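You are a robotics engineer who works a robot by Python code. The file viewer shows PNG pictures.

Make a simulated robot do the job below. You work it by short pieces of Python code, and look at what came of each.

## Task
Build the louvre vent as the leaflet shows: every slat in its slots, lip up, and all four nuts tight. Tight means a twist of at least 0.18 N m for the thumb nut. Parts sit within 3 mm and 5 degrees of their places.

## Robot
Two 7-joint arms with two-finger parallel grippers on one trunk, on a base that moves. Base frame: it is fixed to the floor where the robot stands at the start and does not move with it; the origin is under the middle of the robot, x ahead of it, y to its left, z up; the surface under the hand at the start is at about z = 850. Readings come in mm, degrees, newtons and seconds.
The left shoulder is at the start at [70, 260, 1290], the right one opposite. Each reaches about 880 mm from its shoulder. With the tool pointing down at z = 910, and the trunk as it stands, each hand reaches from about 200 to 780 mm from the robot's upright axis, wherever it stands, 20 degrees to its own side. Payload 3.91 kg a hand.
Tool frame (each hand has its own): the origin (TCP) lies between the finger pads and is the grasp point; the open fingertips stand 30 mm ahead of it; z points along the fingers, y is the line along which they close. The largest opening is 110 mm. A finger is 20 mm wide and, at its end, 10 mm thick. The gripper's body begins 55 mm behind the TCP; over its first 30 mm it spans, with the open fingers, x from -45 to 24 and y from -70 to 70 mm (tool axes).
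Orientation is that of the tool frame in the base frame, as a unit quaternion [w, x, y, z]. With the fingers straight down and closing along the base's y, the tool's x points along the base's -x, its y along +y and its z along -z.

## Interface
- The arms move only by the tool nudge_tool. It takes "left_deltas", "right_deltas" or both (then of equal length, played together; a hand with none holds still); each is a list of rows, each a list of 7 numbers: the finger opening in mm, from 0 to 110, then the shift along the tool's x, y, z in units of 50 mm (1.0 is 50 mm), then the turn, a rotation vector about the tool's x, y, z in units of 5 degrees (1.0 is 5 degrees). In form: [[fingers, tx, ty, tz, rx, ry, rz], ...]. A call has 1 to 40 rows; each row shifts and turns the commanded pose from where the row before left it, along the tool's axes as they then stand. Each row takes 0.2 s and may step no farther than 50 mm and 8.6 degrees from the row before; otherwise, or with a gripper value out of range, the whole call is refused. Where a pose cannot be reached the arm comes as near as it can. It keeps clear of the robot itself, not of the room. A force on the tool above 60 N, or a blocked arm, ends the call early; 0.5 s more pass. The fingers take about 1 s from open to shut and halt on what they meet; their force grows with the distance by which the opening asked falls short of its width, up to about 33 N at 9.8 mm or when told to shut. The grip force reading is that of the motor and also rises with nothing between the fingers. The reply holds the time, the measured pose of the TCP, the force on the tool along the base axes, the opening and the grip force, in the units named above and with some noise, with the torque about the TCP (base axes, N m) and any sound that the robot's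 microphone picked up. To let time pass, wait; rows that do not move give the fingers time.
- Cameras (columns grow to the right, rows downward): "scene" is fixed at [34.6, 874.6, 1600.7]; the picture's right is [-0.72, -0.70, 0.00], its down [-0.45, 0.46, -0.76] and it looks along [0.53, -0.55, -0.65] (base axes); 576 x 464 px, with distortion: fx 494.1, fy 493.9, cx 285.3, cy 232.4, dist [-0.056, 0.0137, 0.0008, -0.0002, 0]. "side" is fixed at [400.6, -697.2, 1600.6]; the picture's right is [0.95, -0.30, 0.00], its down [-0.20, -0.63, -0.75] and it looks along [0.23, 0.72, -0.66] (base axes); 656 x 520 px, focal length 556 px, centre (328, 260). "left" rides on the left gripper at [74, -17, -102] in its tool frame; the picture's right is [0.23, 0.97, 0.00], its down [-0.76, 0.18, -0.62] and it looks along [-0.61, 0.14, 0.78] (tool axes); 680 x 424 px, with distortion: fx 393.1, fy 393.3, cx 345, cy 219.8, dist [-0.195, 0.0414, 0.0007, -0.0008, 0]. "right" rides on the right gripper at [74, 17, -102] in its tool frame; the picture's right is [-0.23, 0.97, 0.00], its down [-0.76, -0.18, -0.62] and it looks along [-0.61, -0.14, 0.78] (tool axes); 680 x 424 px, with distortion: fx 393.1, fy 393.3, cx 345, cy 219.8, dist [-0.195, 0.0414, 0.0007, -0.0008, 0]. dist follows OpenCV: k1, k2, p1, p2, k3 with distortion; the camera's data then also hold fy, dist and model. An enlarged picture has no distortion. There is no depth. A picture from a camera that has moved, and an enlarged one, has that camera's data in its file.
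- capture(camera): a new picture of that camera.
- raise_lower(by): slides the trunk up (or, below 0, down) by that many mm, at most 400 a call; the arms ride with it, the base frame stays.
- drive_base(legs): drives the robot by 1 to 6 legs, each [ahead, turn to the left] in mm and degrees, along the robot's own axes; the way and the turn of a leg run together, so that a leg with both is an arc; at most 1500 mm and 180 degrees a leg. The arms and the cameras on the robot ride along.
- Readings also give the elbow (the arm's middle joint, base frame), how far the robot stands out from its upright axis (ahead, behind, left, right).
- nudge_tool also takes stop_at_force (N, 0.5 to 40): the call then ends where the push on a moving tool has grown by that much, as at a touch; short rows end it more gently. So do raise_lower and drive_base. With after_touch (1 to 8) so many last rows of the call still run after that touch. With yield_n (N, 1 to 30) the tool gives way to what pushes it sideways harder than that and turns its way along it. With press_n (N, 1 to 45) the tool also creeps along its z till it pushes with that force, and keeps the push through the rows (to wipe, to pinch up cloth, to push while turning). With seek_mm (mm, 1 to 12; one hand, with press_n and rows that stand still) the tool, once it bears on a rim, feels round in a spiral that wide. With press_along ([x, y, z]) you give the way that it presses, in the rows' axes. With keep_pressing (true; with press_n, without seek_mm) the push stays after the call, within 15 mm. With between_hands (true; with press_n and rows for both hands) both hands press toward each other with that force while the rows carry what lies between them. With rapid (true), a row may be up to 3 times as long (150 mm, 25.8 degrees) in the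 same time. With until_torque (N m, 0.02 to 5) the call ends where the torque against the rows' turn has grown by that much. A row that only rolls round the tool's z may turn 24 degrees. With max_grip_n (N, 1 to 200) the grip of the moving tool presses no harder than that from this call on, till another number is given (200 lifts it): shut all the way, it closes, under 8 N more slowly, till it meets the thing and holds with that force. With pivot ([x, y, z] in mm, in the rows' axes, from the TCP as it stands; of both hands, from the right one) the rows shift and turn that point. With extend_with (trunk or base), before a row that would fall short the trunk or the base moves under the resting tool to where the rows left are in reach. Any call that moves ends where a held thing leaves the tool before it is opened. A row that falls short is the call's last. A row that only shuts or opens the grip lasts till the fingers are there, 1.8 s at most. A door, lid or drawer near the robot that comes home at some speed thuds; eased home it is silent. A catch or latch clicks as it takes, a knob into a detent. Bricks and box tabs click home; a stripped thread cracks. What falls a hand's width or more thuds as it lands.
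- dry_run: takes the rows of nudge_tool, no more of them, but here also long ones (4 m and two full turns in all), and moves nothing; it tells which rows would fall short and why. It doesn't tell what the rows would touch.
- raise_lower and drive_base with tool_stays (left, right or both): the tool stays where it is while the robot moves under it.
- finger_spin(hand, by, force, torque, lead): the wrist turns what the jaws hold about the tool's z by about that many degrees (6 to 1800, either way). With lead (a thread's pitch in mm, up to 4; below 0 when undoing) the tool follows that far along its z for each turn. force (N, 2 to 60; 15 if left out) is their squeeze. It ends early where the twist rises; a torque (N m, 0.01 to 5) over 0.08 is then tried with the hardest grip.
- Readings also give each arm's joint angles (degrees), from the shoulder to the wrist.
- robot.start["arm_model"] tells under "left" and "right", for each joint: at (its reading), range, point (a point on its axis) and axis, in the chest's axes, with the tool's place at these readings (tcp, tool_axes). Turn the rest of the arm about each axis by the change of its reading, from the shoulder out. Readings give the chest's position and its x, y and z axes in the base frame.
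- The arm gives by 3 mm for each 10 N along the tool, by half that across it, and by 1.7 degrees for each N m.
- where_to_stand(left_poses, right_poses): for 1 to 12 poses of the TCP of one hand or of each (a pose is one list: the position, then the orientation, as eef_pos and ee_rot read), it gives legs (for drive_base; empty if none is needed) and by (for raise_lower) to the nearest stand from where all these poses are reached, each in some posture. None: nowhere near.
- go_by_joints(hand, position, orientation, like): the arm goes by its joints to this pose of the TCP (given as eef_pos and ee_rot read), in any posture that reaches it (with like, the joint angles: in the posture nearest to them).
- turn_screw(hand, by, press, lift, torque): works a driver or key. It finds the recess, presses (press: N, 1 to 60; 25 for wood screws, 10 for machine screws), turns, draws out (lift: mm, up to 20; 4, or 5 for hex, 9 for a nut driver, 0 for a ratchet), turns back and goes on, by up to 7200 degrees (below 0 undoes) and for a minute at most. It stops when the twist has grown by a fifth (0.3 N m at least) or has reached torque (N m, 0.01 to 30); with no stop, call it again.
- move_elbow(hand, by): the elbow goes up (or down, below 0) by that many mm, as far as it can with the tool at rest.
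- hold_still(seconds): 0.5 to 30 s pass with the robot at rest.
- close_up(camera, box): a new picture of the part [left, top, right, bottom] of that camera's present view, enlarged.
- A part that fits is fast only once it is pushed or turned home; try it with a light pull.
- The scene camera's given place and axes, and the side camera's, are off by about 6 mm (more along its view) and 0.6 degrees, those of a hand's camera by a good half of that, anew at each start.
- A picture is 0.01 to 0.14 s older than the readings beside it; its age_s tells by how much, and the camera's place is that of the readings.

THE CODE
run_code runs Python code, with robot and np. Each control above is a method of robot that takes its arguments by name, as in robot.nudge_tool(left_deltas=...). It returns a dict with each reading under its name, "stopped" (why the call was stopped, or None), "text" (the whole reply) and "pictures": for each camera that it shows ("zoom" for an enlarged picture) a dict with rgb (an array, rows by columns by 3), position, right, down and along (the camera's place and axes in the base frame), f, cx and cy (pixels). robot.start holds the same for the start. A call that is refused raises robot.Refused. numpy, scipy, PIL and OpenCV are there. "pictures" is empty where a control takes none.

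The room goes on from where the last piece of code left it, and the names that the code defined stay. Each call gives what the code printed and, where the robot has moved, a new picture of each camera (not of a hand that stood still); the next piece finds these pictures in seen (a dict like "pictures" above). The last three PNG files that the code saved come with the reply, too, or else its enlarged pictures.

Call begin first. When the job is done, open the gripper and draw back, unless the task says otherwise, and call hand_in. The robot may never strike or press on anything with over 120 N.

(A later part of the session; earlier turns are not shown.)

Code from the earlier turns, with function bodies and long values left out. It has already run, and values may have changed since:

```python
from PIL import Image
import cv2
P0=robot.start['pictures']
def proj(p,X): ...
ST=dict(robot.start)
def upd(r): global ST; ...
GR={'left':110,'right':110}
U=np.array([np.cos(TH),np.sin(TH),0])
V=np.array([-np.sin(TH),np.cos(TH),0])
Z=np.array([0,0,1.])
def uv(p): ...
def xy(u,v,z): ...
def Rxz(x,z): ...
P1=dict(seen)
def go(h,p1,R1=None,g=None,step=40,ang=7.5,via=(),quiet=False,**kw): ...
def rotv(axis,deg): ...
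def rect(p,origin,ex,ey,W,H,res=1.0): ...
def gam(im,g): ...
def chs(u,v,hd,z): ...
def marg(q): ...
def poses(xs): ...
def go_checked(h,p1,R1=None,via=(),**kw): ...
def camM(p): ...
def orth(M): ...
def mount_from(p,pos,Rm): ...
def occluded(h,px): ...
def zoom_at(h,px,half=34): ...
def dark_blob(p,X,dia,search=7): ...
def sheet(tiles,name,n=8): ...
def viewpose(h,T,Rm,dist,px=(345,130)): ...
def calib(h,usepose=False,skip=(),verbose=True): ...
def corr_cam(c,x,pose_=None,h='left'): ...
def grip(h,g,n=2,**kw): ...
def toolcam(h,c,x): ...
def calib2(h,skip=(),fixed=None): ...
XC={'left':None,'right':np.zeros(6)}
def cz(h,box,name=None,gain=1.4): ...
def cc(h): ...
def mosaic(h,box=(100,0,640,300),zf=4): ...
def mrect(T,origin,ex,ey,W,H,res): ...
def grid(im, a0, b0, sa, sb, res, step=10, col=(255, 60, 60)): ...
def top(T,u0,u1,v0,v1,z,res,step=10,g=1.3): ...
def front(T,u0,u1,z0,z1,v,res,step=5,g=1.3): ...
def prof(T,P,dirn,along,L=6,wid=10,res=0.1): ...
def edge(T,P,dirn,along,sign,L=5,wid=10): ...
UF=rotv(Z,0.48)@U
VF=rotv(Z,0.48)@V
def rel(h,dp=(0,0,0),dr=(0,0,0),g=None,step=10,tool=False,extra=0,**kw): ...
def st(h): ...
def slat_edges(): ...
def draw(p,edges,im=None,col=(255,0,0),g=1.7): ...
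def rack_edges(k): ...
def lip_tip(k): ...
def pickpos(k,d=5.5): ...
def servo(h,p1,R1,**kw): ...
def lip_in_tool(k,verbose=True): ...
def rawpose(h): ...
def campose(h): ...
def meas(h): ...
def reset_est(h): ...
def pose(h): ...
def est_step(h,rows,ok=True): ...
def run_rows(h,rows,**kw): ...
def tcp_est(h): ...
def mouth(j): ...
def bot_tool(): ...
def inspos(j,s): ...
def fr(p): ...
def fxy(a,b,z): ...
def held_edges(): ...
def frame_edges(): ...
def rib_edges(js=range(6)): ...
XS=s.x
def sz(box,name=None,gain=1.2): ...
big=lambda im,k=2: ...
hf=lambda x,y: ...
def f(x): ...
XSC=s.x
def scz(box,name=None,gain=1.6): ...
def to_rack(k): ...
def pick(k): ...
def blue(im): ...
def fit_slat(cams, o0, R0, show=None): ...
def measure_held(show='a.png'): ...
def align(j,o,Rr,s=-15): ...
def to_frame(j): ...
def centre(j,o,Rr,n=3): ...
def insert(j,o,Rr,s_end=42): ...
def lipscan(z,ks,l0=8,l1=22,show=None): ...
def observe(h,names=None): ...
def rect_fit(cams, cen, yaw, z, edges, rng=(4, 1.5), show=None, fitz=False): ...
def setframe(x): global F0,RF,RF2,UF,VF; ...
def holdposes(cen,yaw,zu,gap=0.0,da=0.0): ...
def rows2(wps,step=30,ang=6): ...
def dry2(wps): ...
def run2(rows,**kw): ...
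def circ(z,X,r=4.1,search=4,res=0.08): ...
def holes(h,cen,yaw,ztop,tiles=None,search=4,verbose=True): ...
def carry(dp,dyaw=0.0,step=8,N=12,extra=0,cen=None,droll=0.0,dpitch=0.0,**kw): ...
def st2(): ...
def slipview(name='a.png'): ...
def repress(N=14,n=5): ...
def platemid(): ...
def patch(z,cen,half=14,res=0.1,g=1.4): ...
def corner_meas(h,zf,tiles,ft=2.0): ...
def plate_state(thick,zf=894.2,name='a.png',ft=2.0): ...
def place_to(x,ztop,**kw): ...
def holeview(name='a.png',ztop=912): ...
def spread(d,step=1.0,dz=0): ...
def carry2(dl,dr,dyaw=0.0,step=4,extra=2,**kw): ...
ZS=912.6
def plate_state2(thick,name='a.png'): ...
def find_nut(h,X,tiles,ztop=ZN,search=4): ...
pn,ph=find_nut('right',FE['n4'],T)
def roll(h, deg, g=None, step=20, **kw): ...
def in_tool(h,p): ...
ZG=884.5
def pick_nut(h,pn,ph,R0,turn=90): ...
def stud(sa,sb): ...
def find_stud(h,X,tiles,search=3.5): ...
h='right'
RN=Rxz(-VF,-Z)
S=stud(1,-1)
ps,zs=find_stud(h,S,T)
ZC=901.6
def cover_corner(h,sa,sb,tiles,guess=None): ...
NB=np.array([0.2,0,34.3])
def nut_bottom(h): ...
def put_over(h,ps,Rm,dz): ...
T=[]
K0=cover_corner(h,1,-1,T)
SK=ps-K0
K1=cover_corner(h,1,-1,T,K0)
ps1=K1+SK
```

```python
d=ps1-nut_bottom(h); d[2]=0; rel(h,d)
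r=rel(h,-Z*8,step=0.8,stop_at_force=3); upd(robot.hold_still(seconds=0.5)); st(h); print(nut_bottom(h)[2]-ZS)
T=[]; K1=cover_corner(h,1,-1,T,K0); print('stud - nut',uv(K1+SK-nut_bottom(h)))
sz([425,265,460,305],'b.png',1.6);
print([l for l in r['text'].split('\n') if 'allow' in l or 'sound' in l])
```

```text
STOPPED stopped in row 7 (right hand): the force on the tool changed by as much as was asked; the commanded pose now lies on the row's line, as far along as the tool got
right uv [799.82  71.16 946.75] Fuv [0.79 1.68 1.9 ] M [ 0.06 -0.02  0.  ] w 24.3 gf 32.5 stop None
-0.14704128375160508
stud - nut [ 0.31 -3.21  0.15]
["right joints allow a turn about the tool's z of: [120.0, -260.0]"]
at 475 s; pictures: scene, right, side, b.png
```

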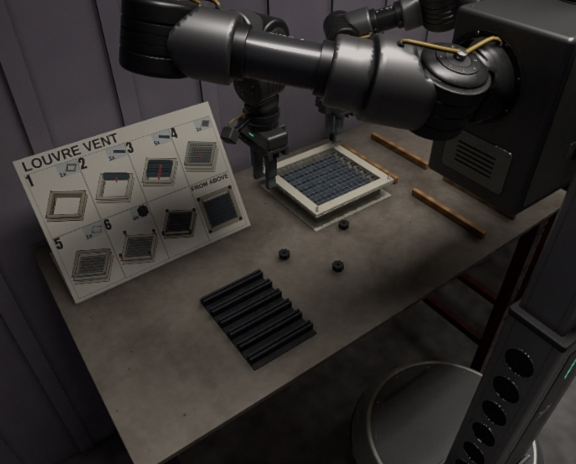

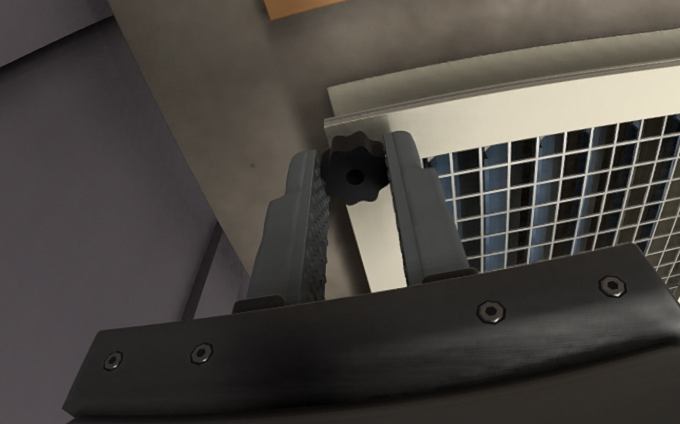

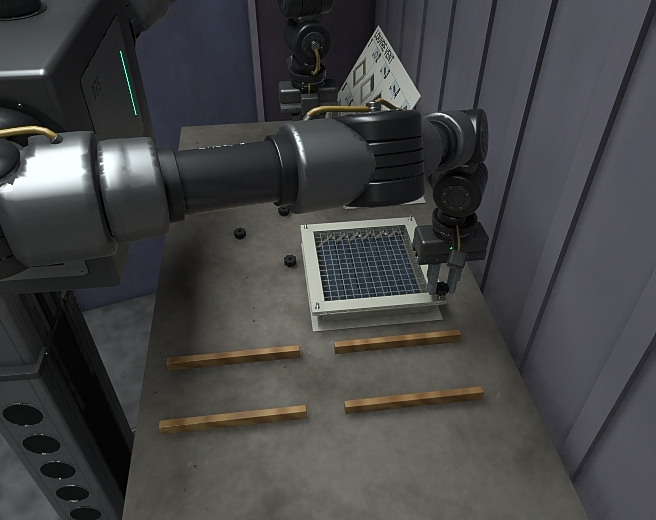

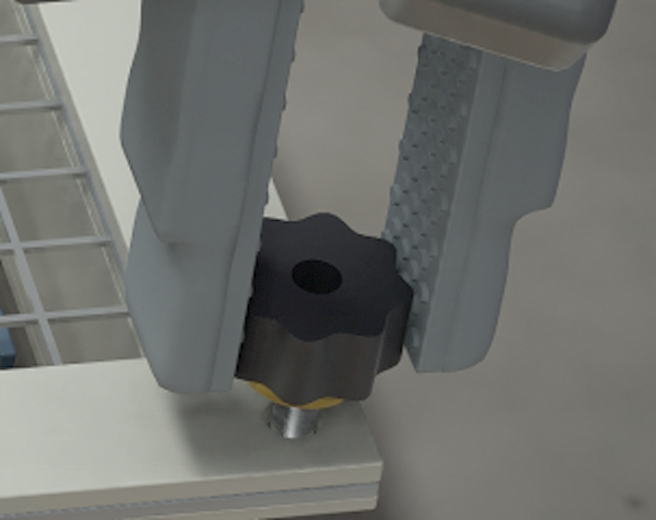

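```python
T2=[]; K2=cover_corner(h,1,-1,T2,K0-U*1.5+V*0.5); print('stud - nut',uv(K2+SK-nut_bottom(h)),uv(K2-K0))
sheet(T+T2,'a.png',2)
```

```text
stud - nut [0.82 0.02 0.15] [-1.3   0.75  0.  ]
at 475 s; pictures: a.png
```

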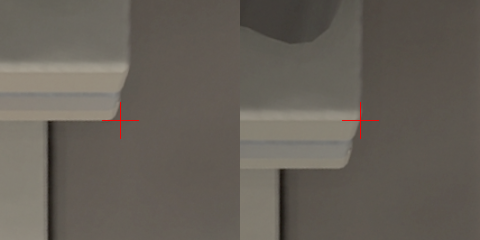

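```python
def cover_corner(h,sa,sb,tiles,guess=None):
    c=cc(h); X=fxy(119*sa,124*sb,ZC) if guess is None else guess
    z=corr_cam(zoom_at(h,proj(c,X)[0]),XC[h],pose(h),h); res=0.05
    def e(P,dirn,along,wid,L=2.5,th=0.25):
        im=mrect([z],P-dirn*L-along*wid/2,dirn,along*2,int(2*L/res),int(wid/res/2),res).astype(np.float32).mean((0,2))
        g=np.gradient(np.log(cv2.GaussianBlur(im[None],(0,0),3)[0]+5)); k=np.where(g<th*g[8:-8].min())[0]; k=k[k>=8][0]
        while k+1<len(g) and g[k+1]<g[k]: k+=1
        return k*res-L
    db=e(X-UF*sa*4,VF*sb,UF,2.5); da=e(X+VF*sb*(db-1.5),UF*sa,VF,1.4,L=3,th=0.5)
    P=X+UF*sa*da+VF*sb*db; t=patch(z,P,8,0.06,1.5); n=t.shape[0]; cv2.drawMarker(t,(n//2,n//2),(255,0,0),cv2.MARKER_CROSS,40,1); tiles.append(cv2.resize(t,(240,240)))
    return P
def zr(h,n): return [[GR[h],0,0,0,0,0,0]]*n
rel(h,U*0.8+Z*0.3); st(h)
r=run_rows(h,zr(h,6),press_n=5); st(h); print(nut_bottom(h)[2]-ZS)
T=[]; K1=cover_corner(h,1,-1,T,K0-U*0.7+V*0.4); print('stud - nut',uv(K1+SK-nut_bottom(h))); sheet(T,'a.png',1)
sz([425,265,460,305],'b.png',1.6);
```

```text
right uv [800.54  71.03 947.5 ] Fuv [-0.1  -0.02  0.3 ] M [0.02 0.01 0.  ] w 24.3 gf 33.0 stop None
right uv [801.07  70.99 941.38] Fuv [ 0.41 -0.02  5.6 ] M [ 0.06 -0.06 -0.01] w 24.3 gf 33.0 stop None
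-5.519828218746852
stud - nut [ 0.04 -0.54  5.52]
at 478 s; pictures: scene, right, side, a.png, b.png
```

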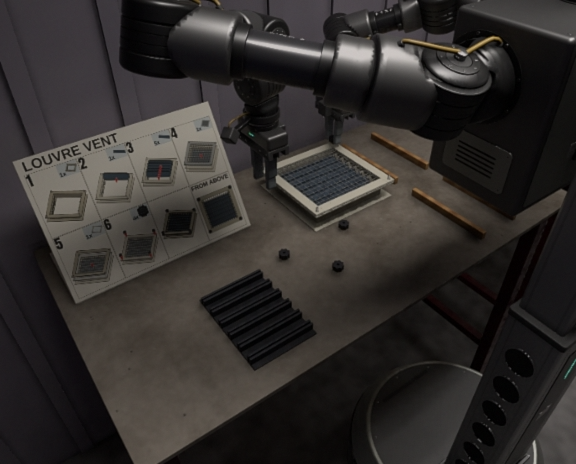

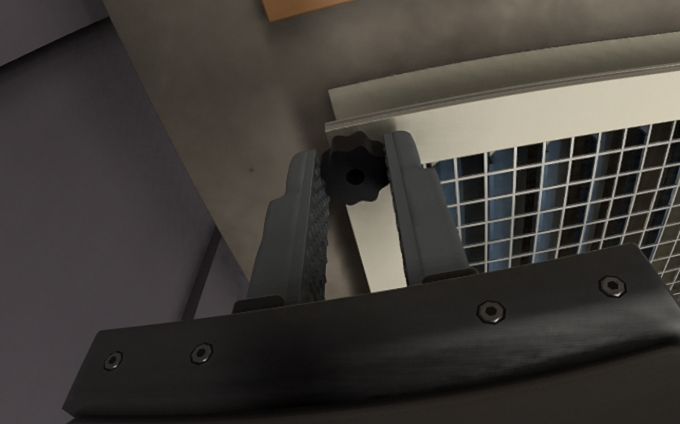

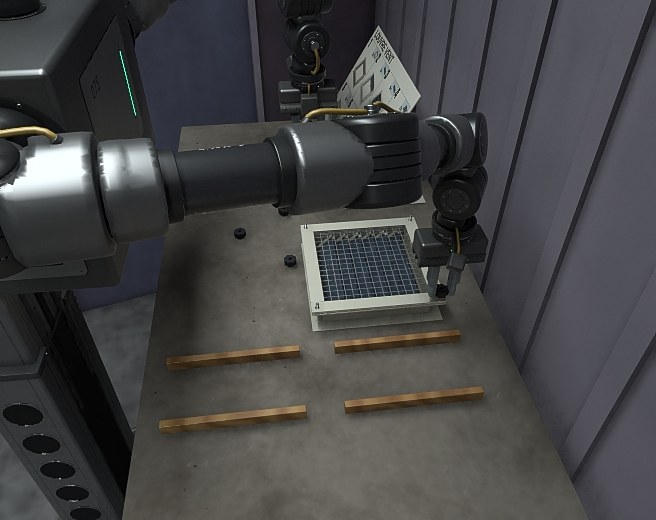

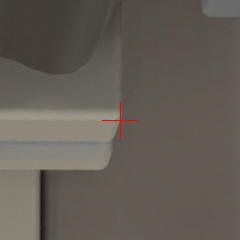

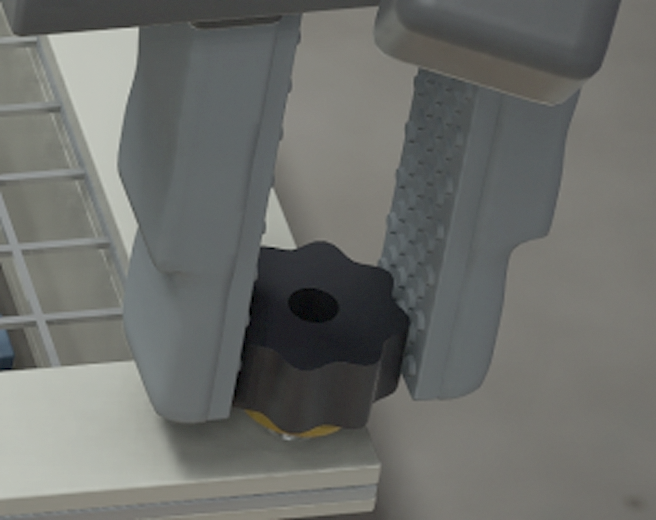

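```python
Sd=corr_cam(P0['side'],XS); Sc=corr_cam(P1['scene'],XSC); Sc2=corr_cam(robot.capture(camera='scene')['pictures']['scene'],XSC)
Rw=corr_cam(P1['right'],XC['right'])
ims=[]
for uu in (910,925,940):
    row=[rect(p,xy(uu,500,1010),-V,-Z,800,70,1.0) for p in (Sd,corr_cam(P0['scene'],XSC))]
    ims.append(np.vstack(row+[np.zeros((6,800,3),np.uint8)]))
Image.fromarray(gam(np.vstack(ims),2.0)).save('a.png')
zc=sz([410,215,500,290],'b.png',1.8)
p,Rm=pose(h); E=[]
for x0,x1,y0,y1,z0,z1 in ((-45,24,-58,58,-55,-85),(70,110,0,40,-85,-135)):
    c8=[p+Rm@np.array([x,y,z]) for x in (x0,x1) for y in (y0,y1) for z in (z0,z1)]
    E+=[(c8[i],c8[j]) for i in range(8) for j in range(i) if bin(i^j).count('1')==1]
Image.fromarray(draw(zc,E)).save('b.png')
```

```text
at 478 s; pictures: a.png, b.png
```

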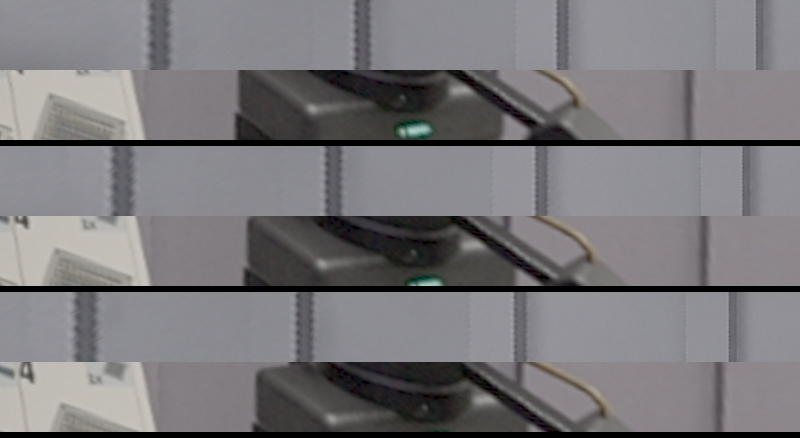

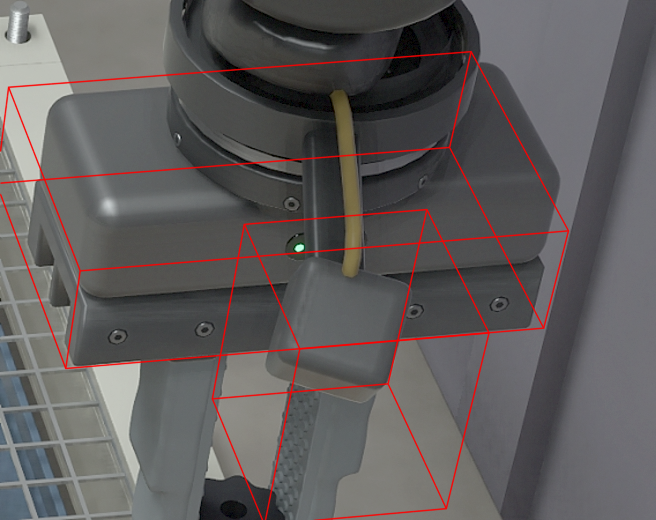

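```python
r=roll(h,100,step=12,press_n=4); st(h)
r=upd(robot.finger_spin(hand=h,by=720,force=15,lead=1.0,torque=0.25)); print(r['text']); reset_est(h); GR[h]=ST[h+'_gripper_width']
sz([425,265,460,305],'b.png',1.6);
```

```text
right uv [801.19  70.9  940.14] Fuv [4.3  1.45 1.5 ] M [0.04 0.01 0.04] w 24.3 gf 32.8 stop None
time: 527.7
left_eef_pos: [670.5, 298.7, 1049.2]
left_ee_rot: [0.001, 0.768, 0.64, 0.0]
left_contact_force: [0.5, 0.3, 1.1]
left_moment: [0.01, -0.02, 0.01]
left_gripper_width: 36.0
left_finger_force: 0.1
left_joint angles: [109.0, 53.1, -117.8, 130.5, -73.2, 0.7, 75.4]
left_elbow: [621.1, 516.1, 1384.0]
right_eef_pos: [801.4, -83.5, 939.5]
right_ee_rot: [-0.005, 0.451, 0.892, -0.004]
right_contact_force: [-1.0, 0.2, 0.6]
right_moment: [0.03, 0.03, -0.03]
right_gripper_width: 23.7
right_finger_force: 13.0
right_joint angles: [76.5, -11.7, -80.7, 29.2, -84.7, -16.6, 171.8]
right_elbow: [598.0, -192.6, 1234.8]
trunk travel left (down, up): [-825.0, 115.0]
robot x, y, heading: [217.1, 41.4, -11.2]
stands out: [680.0, 284.0, 622.0, 327.0]
chest position: [211.4, 40.6, 1317.1]
chest axes: [[0.9815, -0.1916, -0.0001], [0.1916, 0.9815, 0.0], [0.0001, 0.0, 1.0]]
fingers rolled: 238.0
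strokes: 8
stopped: the arm has no room for the strokes
at 528 s; pictures: scene, right, side, b.png
```

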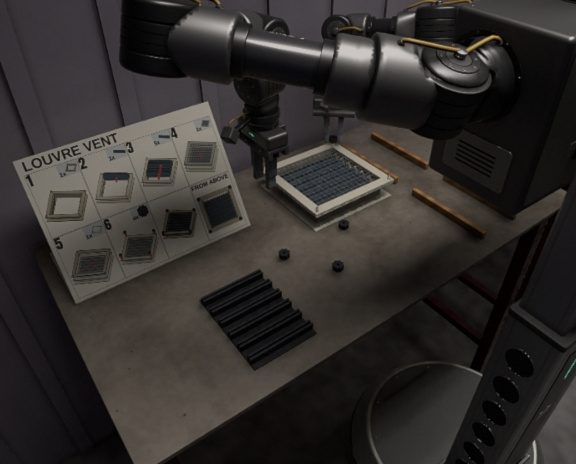

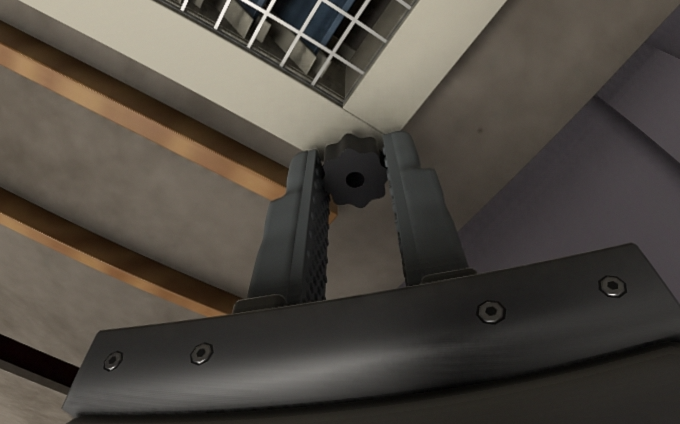

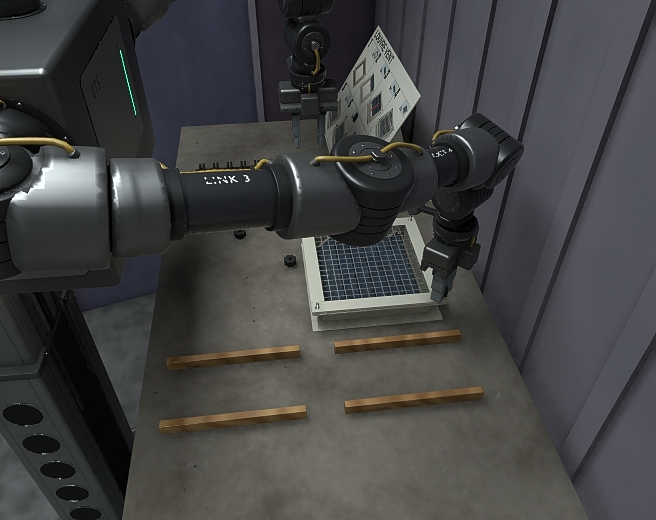

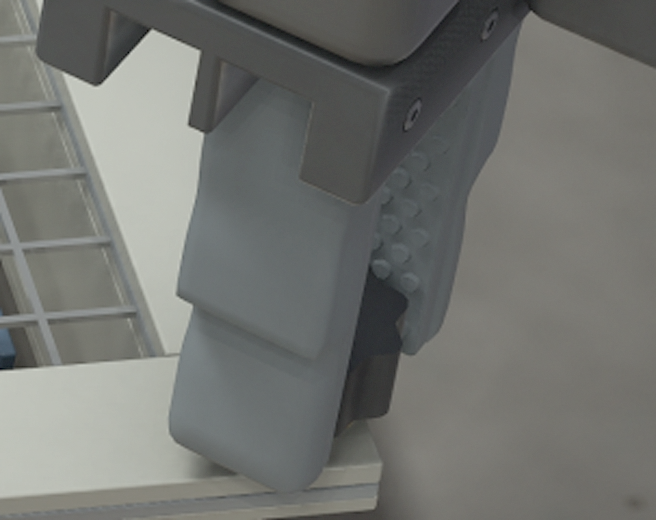

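```python
grip(h,34,n=2); 
p,Rm=pose(h); Rt=rotv(Z,20)@RN
go_checked(h,p,Rt,step=10,ang=8)
T=[]; pn_,ph_=find_nut(h,ps,T,ztop=920.0); print(in_tool(h,pn_),uv(ps))
K1=cover_corner(h,1,-1,T,K0); print('stud by corner',uv(K1+SK),in_tool(h,K1+SK))
Image.fromarray(np.hstack([cv2.resize(t,(320,320)) for t in T])).save('a.png')
sz([425,265,460,305],'b.png',1.6);
```

```text
right uv [802.43  71.56 938.64] err [-0.46 -0.35  0.15] [ 0.03 -0.08  0.08] F [ 0.4  0.3 -0.2] w 34.0 j [  89.  -12. -126.   50.  -61.   22.   47.]
nut [800.89  71.85 920.  ] valley -22.0
[-0.82  1.31 18.64] [801.85  70.33 912.6 ]
stud by corner [801.44  70.73 912.6 ] [ 0.43  1.18 26.04]
at 534 s; pictures: scene, right, side, a.png, b.png
```

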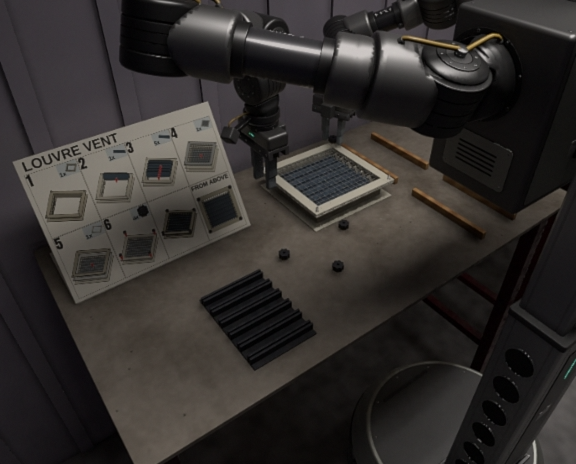

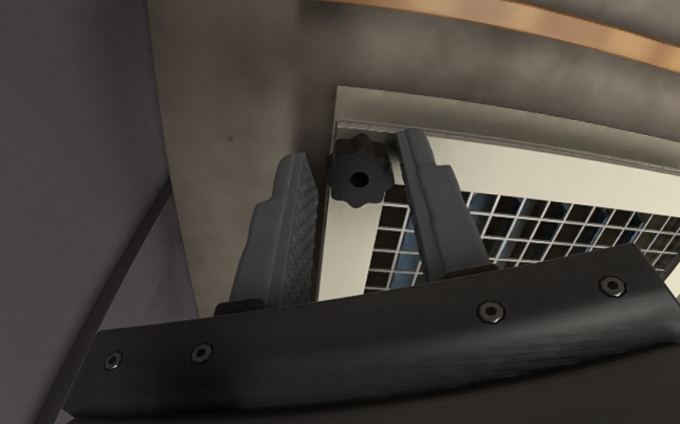

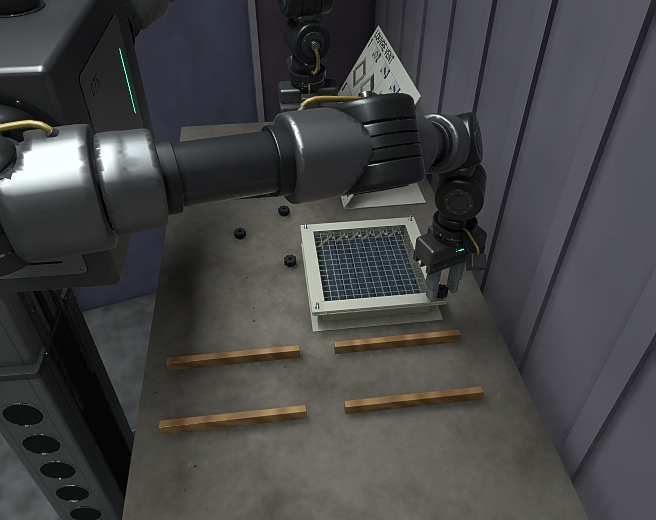

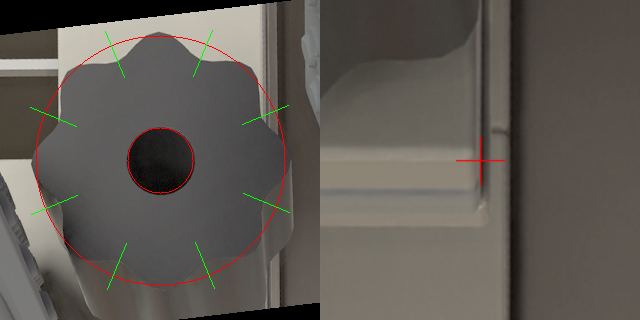

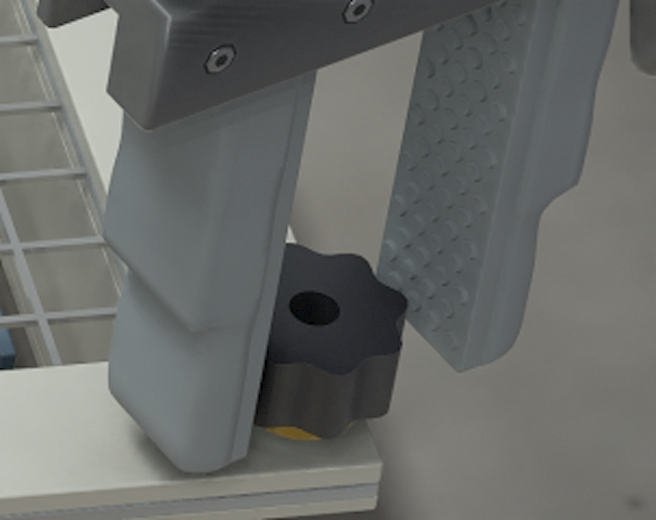

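```python
rel(h,[0.3,1.25,-2.5],tool=True)
r=upd(robot.finger_spin(hand=h,by=720,force=15,lead=1.0,torque=0.25)); print(r['text'].split('chest axes')[1]); reset_est(h); GR[h]=ST[h+'_gripper_width']; st(h); print(ST[h+'_joint angles'],ST['time'])
sz([425,265,460,305],'b.png',1.6);
```

```text
: [[0.9815, -0.1917, 0.0], [0.1917, 0.9815, -0.0001], [0.0, 0.0001, 1.0]]
fingers rolled: 493.0
strokes: 9
stopped: the arm has no room for the strokes
right uv [801.11  72.52 937.98] Fuv [-1.23  1.09  0.9 ] M [ 0.01  0.   -0.01] w 24.3 gf 13.3 stop the arm has no room for the strokes
[76.5, -11.6, -81.0, 29.2, -84.5, -15.7, 172.2] 585.2
at 585 s; pictures: scene, right, side, b.png
```

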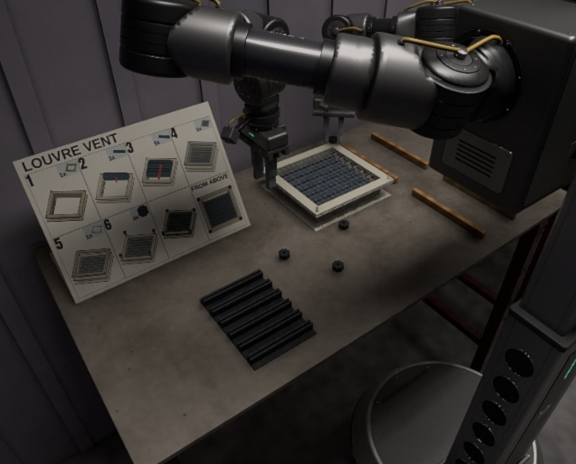

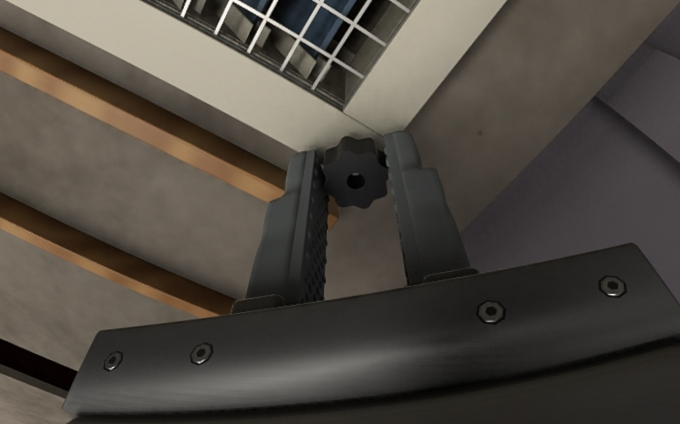

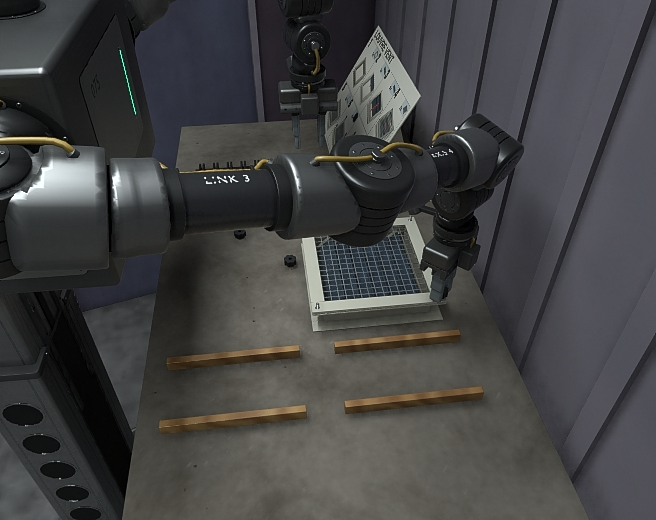

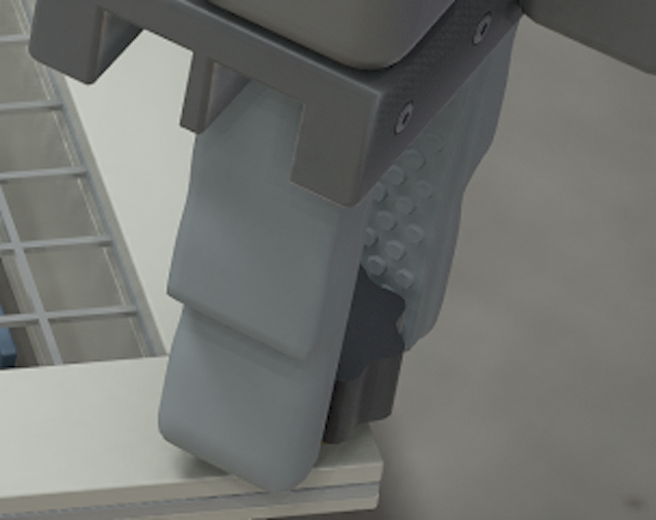

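```python
def recentre(h,Rt,ps,ztop,tiles):
    grip(h,34,n=2); p,Rm=pose(h)
    r=go_checked(h,p,Rt,step=10,ang=8,quiet=True); assert r is not None
    pn_,ph_=find_nut(h,ps,tiles,ztop=ztop); t=in_tool(h,pn_); print('nut in tool',t); return t,ph_
def nut_z_side(ps,name=None):
    S_=corr_cam(P0['side'],XS); q=proj(S_,np.array([ps[0],ps[1],915]))[0]
    return sz([q[0]-17,q[1]-20,q[0]+18,q[1]+20],name,1.6)
T=[]; t,ph_=recentre(h,rotv(Z,45)@RN,ps,920.3,T); sheet(T,'a.png',1); nut_z_side(ps,'b.png'); st(h); print(ST[h+'_joint angles'])
```

```text
nut [801.21  71.69 920.3 ] valley -15.7
nut in tool [ 0.11  0.4  17.72]
right uv [801.44  72.04 938.02] Fuv [ 0.59  0.11 -0.5 ] M [ 0.02 -0.01  0.  ] w 34.4 gf 0.1 stop None
[91.4, -11.4, -127.6, 53.0, -58.9, 23.0, 24.7]
at 592 s; pictures: scene, right, side, a.png, b.png
```

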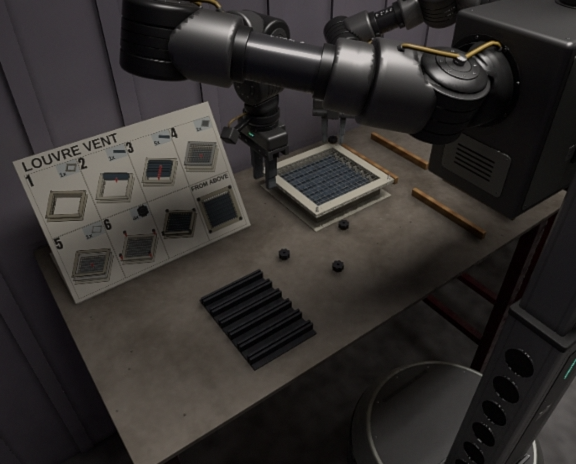

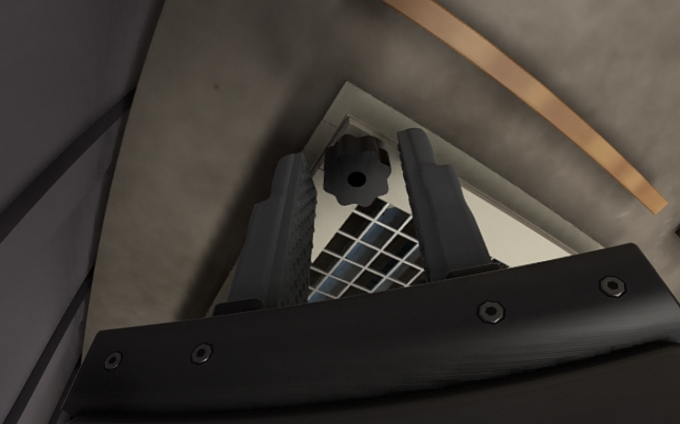

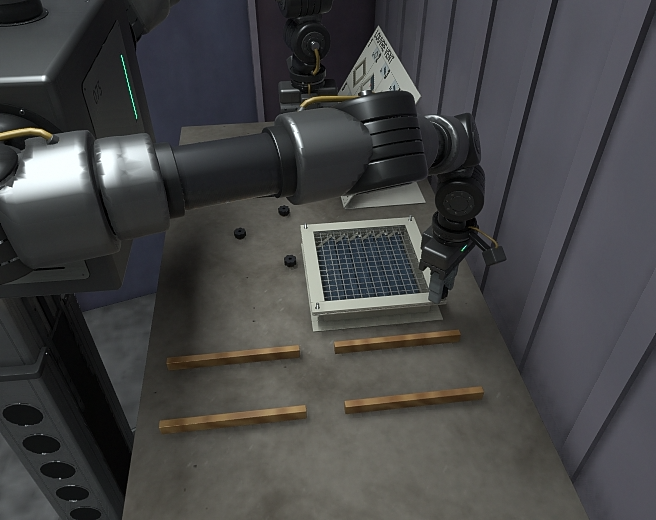

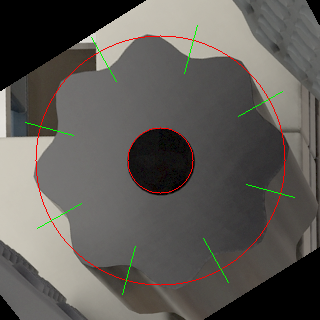

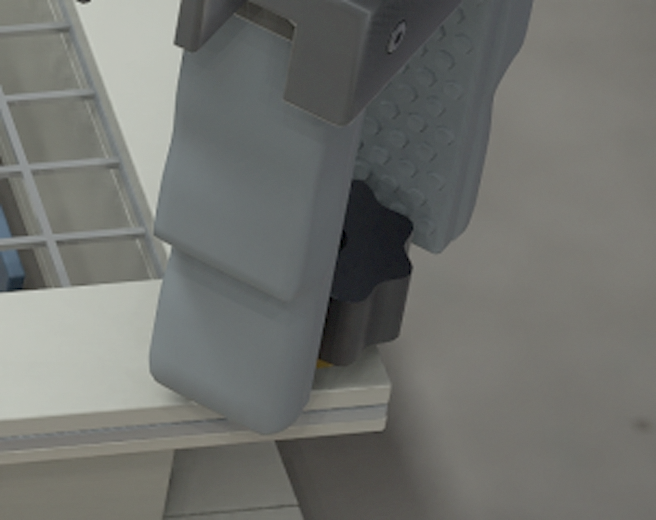

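```python
def raw(h,rows,**kw): return upd(robot.nudge_tool(**{h+'_deltas':rows},**kw))
def yaw_of(h):
    x=rawpose(h)[1][:,0]; return np.degrees(np.arctan2(x[1],x[0]))
def wrap(a): return (a+180)%360-180
def stroke(h,ang=135,gw=21.0,tq=0.10,n=12):
    y0=yaw_of(h)
    raw(h,[[gw,0,0,0,0,0,0]]*2); w0=ST[h+'_gripper_width']
    r=raw(h,[[gw,0,0,0,0,0,ang/n/5]]*n,until_torque=tq); got=-wrap(yaw_of(h)-y0)
    print('  turned',round(got),'w',w0,ST[h+'_gripper_width'],'gf',ST[h+'_finger_force'],'F',ST[h+'_contact_force'],'Mz',ST[h+'_moment'][2],'z',ST[h+'_eef_pos'][2],r['stopped'])
    if r['stopped']: GR[h]=gw; reset_est(h); return True,got
    raw(h,[[33,0,0,0,0,0,0]]); m=int(np.ceil(ang/22.5)); raw(h,[[33,0,0,0,0,0,-ang/m/5]]*m); GR[h]=33
    return False,got
rel(h,[0.1,0.4,0],tool=True)
tot=0
for i in range(5):
    s_,got=stroke(h); tot+=got
    if s_: break
reset_est(h); T=[]; pn_,ph_=find_nut(h,ps,T,ztop=920.3-tot/360); print(tot,in_tool(h,pn_)); sheet(T,'a.png',1); nut_z_side(ps,'b.png');
```

```text
turned 135 w 24.5 24.5 gf 10.4 F [-1.9, -0.8, -0.1] Mz -0.03 z 937.9 None
  turned 135 w 24.3 24.2 gf 12.7 F [2.4, 0.8, 4.5] Mz 0.02 z 939.5 None
  turned 135 w 23.7 23.6 gf 7.6 F [-2.8, 2.1, 0.7] Mz -0.01 z 938.5 None
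  turned 135 w 24.3 24.3 gf 10.7 F [-0.3, -0.2, 0.0] Mz -0.04 z 938.5 None
  turned 74 w 24.5 24.5 gf 10.8 F [-0.3, 0.5, 0.3] Mz -0.09 z 937.8 stopped in row 8 (right hand): the torque grew by the amount asked; the commanded pose is now the measured one
nut [800.57  70.41 918.59] valley 2.5
614.1734876916745 [-0.04  0.02 19.31]
at 622 s; pictures: scene, right, side, a.png, b.png
```

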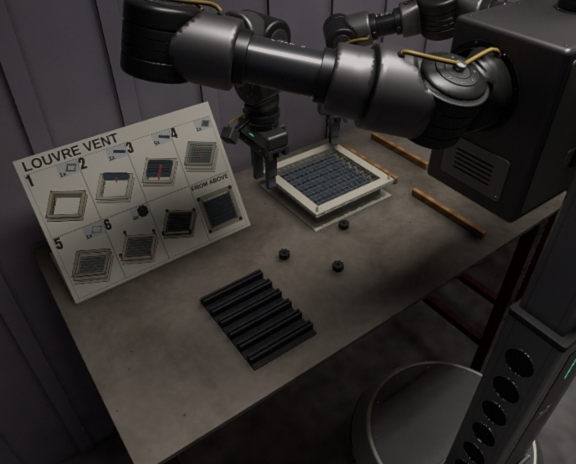

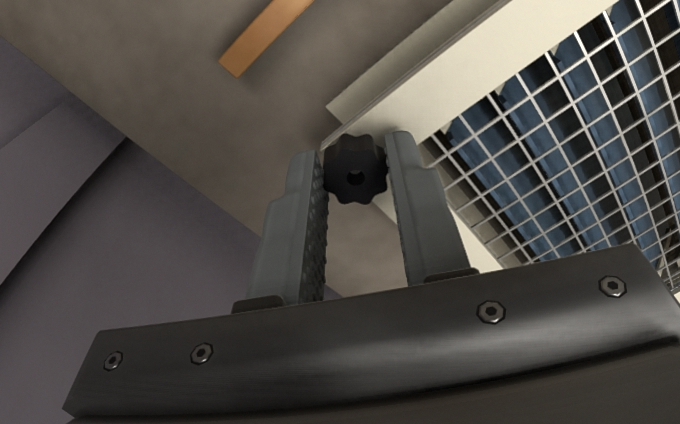

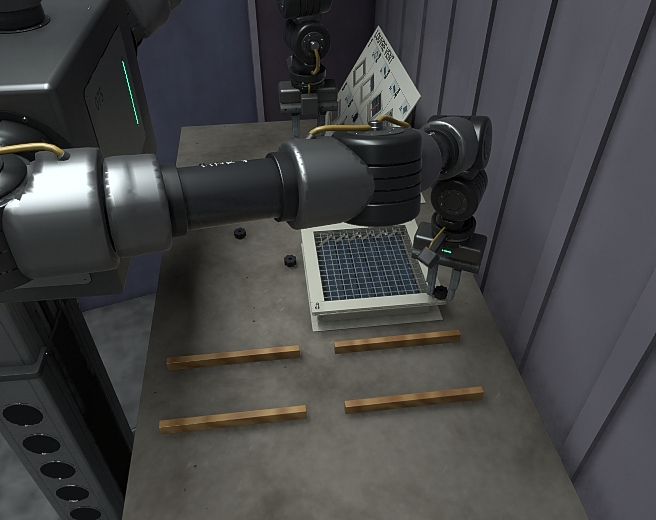

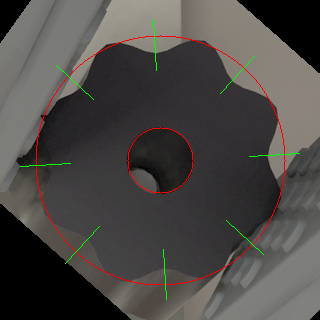

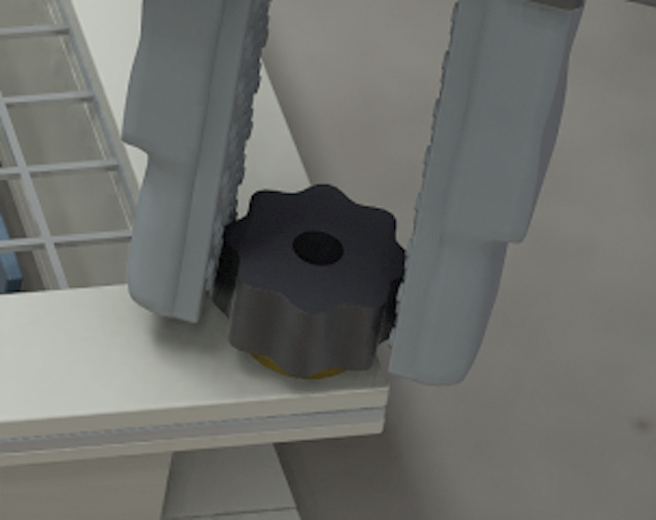

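```python
def mean_m(h):
    v=[]
    for i in range(3): upd(robot.hold_still(seconds=0.5)); v.append(ST[h+'_moment'][2])
    return float(np.mean(v))
q=proj(corr_cam(P0['scene'],XSC),ps)[0]; scz([q[0]-20,q[1]-14,q[0]+20,q[1]+18],'a.png',1.9)
raw(h,[[33,0,0,0,0,0,0]]); print('free',mean_m(h))
raw(h,[[0,0,0,0,0,0,0]]*2); print('gripped',mean_m(h),ST[h+'_gripper_width'],ST[h+'_finger_force'])
y0=yaw_of(h)
for i in range(6):
    r=raw(h,[[0,0,0,0,0,0,0.2]]*2); m=mean_m(h); print(round(-wrap(yaw_of(h)-y0),1),round(m,3),ST[h+'_gripper_width'],ST[h+'_contact_force'],[l for l in r['text'].split('\n') if 'sound' in l])
    if m>0.24: break
```

```text
free 0.02
gripped 0.0033333333333333335 24.0 33.4
1.9 0.047 24.0 [-2.1, 0.3, 0.5] []
3.8 0.063 24.0 [-3.1, 1.0, 0.2] []
5.8 0.077 24.0 [-1.3, -0.7, 0.7] []
7.6 0.073 24.0 [0.3, -0.6, 0.9] []
9.9 0.053 24.0 [-1.2, -0.3, -0.5] []
11.8 0.083 24.0 [-2.2, 0.3, -0.2] []
at 640 s; pictures: scene, right, side, a.png
```

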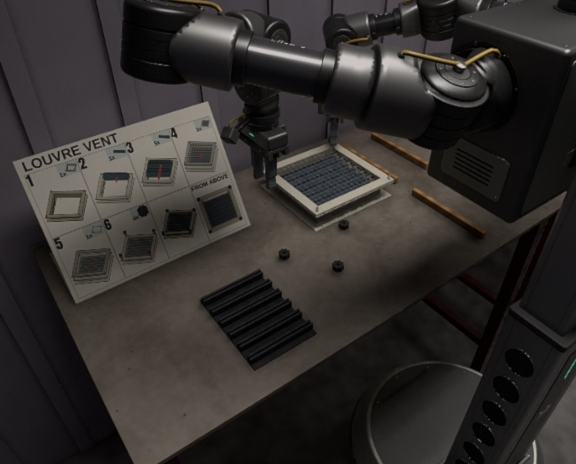

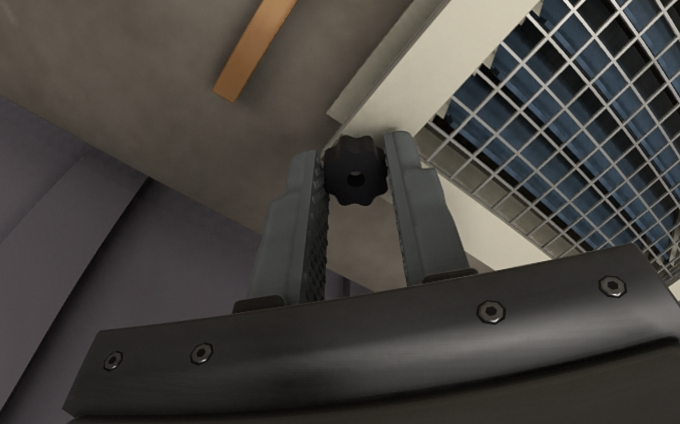

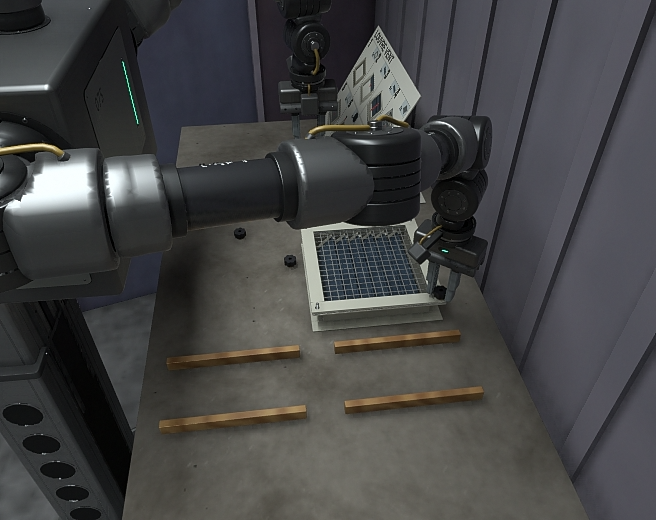

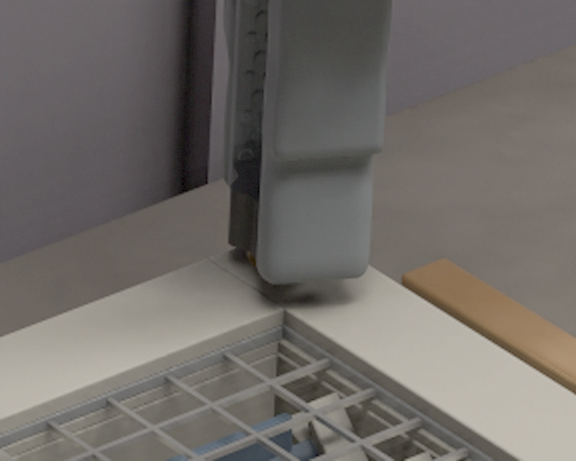

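```python
for i in range(8):
    r=raw(h,[[0,0,0,0,0,0,0.4]]*3,until_torque=0.22); m=mean_m(h); print(round(-wrap(yaw_of(h)-y0),1),round(m,3),ST[h+'_gripper_width'],ST[h+'_contact_force'],r['stopped'],[l for l in r['text'].split('\n') if 'sound' in l])
    if m>0.24 or r['stopped']: break
print(ST[h+'_joint angles']); nut_z_side(ps,'b.png');
```

```text
17.7 0.093 24.0 [-4.8, -0.9, 0.5] None []
23.7 0.083 24.0 [-2.3, 0.1, -3.4] None []
29.4 0.13 24.0 [-2.7, -0.4, -0.3] None []
35.7 0.07 24.0 [-1.1, 0.2, 0.2] None []
41.7 0.14 24.0 [-0.8, -0.4, 0.5] None []
47.6 0.117 24.0 [-1.4, 0.4, 0.5] None []
53.5 0.16 24.0 [-0.2, 0.1, 0.4] None []
59.9 0.14 24.0 [-3.8, 0.9, 0.1] None []
[85.4, -9.5, -107.7, 45.5, -74.8, 8.5, 144.5]
at 661 s; pictures: scene, right, side, b.png
```

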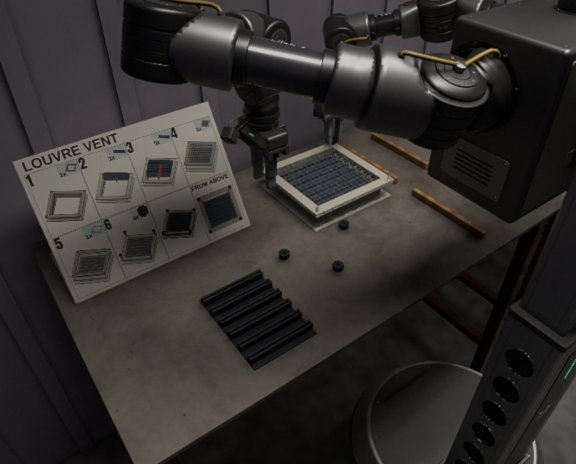

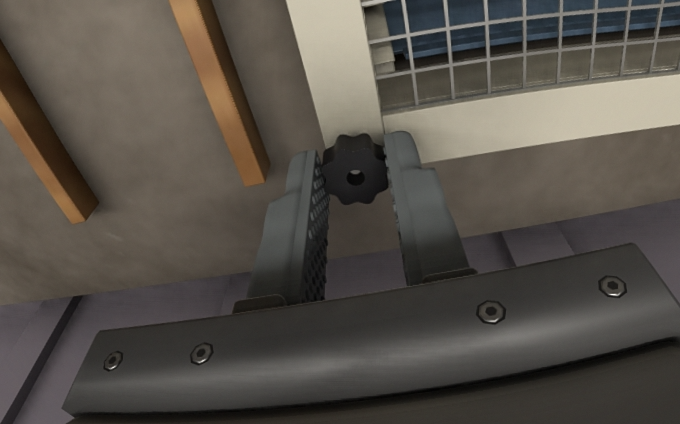

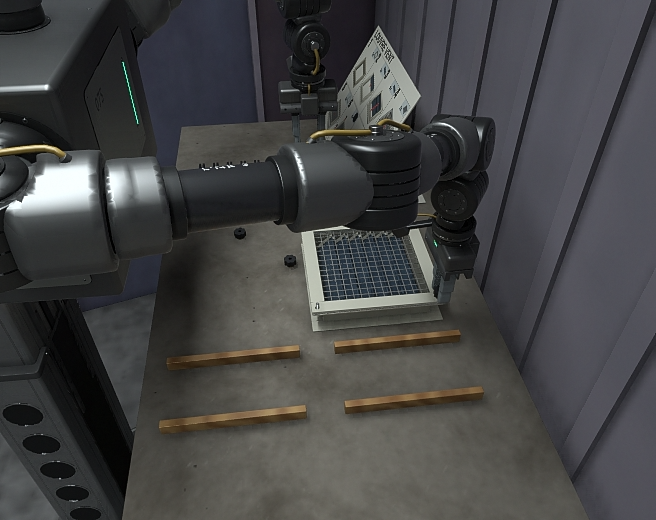

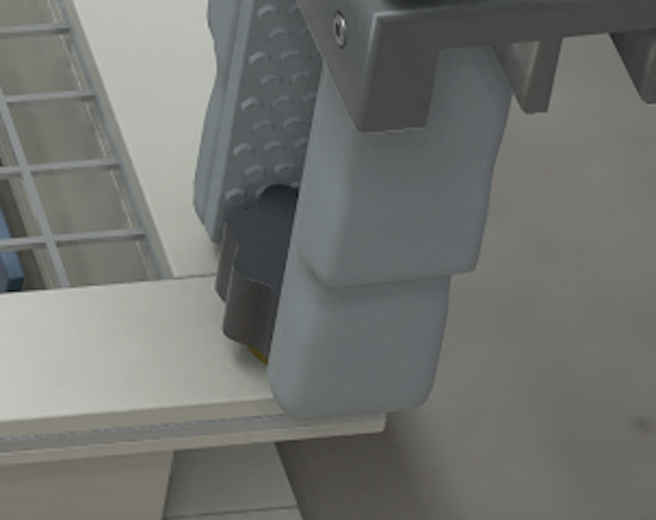

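```python
def tighten(h,target=0.27,maxang=135,stepdeg=9):
    m0=mean_m(h)
    raw(h,[[22,0,0,0,0,0,0]]); raw(h,[[0,0,0,0,0,0,0]]*2); GR[h]=0; y0=yaw_of(h); log=[]; done=False; cmd=0
    while cmd<maxang-0.1:
        r=raw(h,[[0,0,0,0,0,0,stepdeg/15]]*3); cmd+=stepdeg; m=mean_m(h); log.append((round(-wrap(yaw_of(h)-y0)),round(m,2),ST[h+'_gripper_width']))
        snd=[l for l in r['text'].split('\n') if 'sound' in l]
        if snd or r['stopped']: print(snd,r['stopped']); done=True; break
        if len(log)>1 and (log[-1][1]+log[-2][1])/2>=target or m>target+0.06: done=True; break
    print('zero',round(m0,3),log); return done,cmd
def unroll(h,ang):
    raw(h,[[33,0,0,0,0,0,0]]); m=int(np.ceil(abs(ang)/22.5)); raw(h,[[33,0,0,0,0,0,-ang/m/5]]*m); GR[h]=33
unroll(h,135)
done,cmd=tighten(h); print(done,cmd)
raw(h,[[34,0,0,0,0,0,0]]); GR[h]=34; reset_est(h); nut_z_side(ps,'b.png');
```

```text
zero 0.007 [(9, 0.12, 23.2), (18, 0.18, 23.2), (27, 0.2, 23.2), (36, 0.2, 23.2), (45, 0.2, 23.2), (54, 0.27, 23.2), (63, 0.25, 23.1), (72, 0.25, 23.1), (81, 0.27, 23.4), (89, 0.17, 23.9), (99, 0.17, 23.8), (108, 0.09, 23.6), (117, 0.27, 23.6), (126, 0.21, 23.9), (135, 0.19, 23.9)]
False 135
at 706 s; pictures: scene, right, side, b.png
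```

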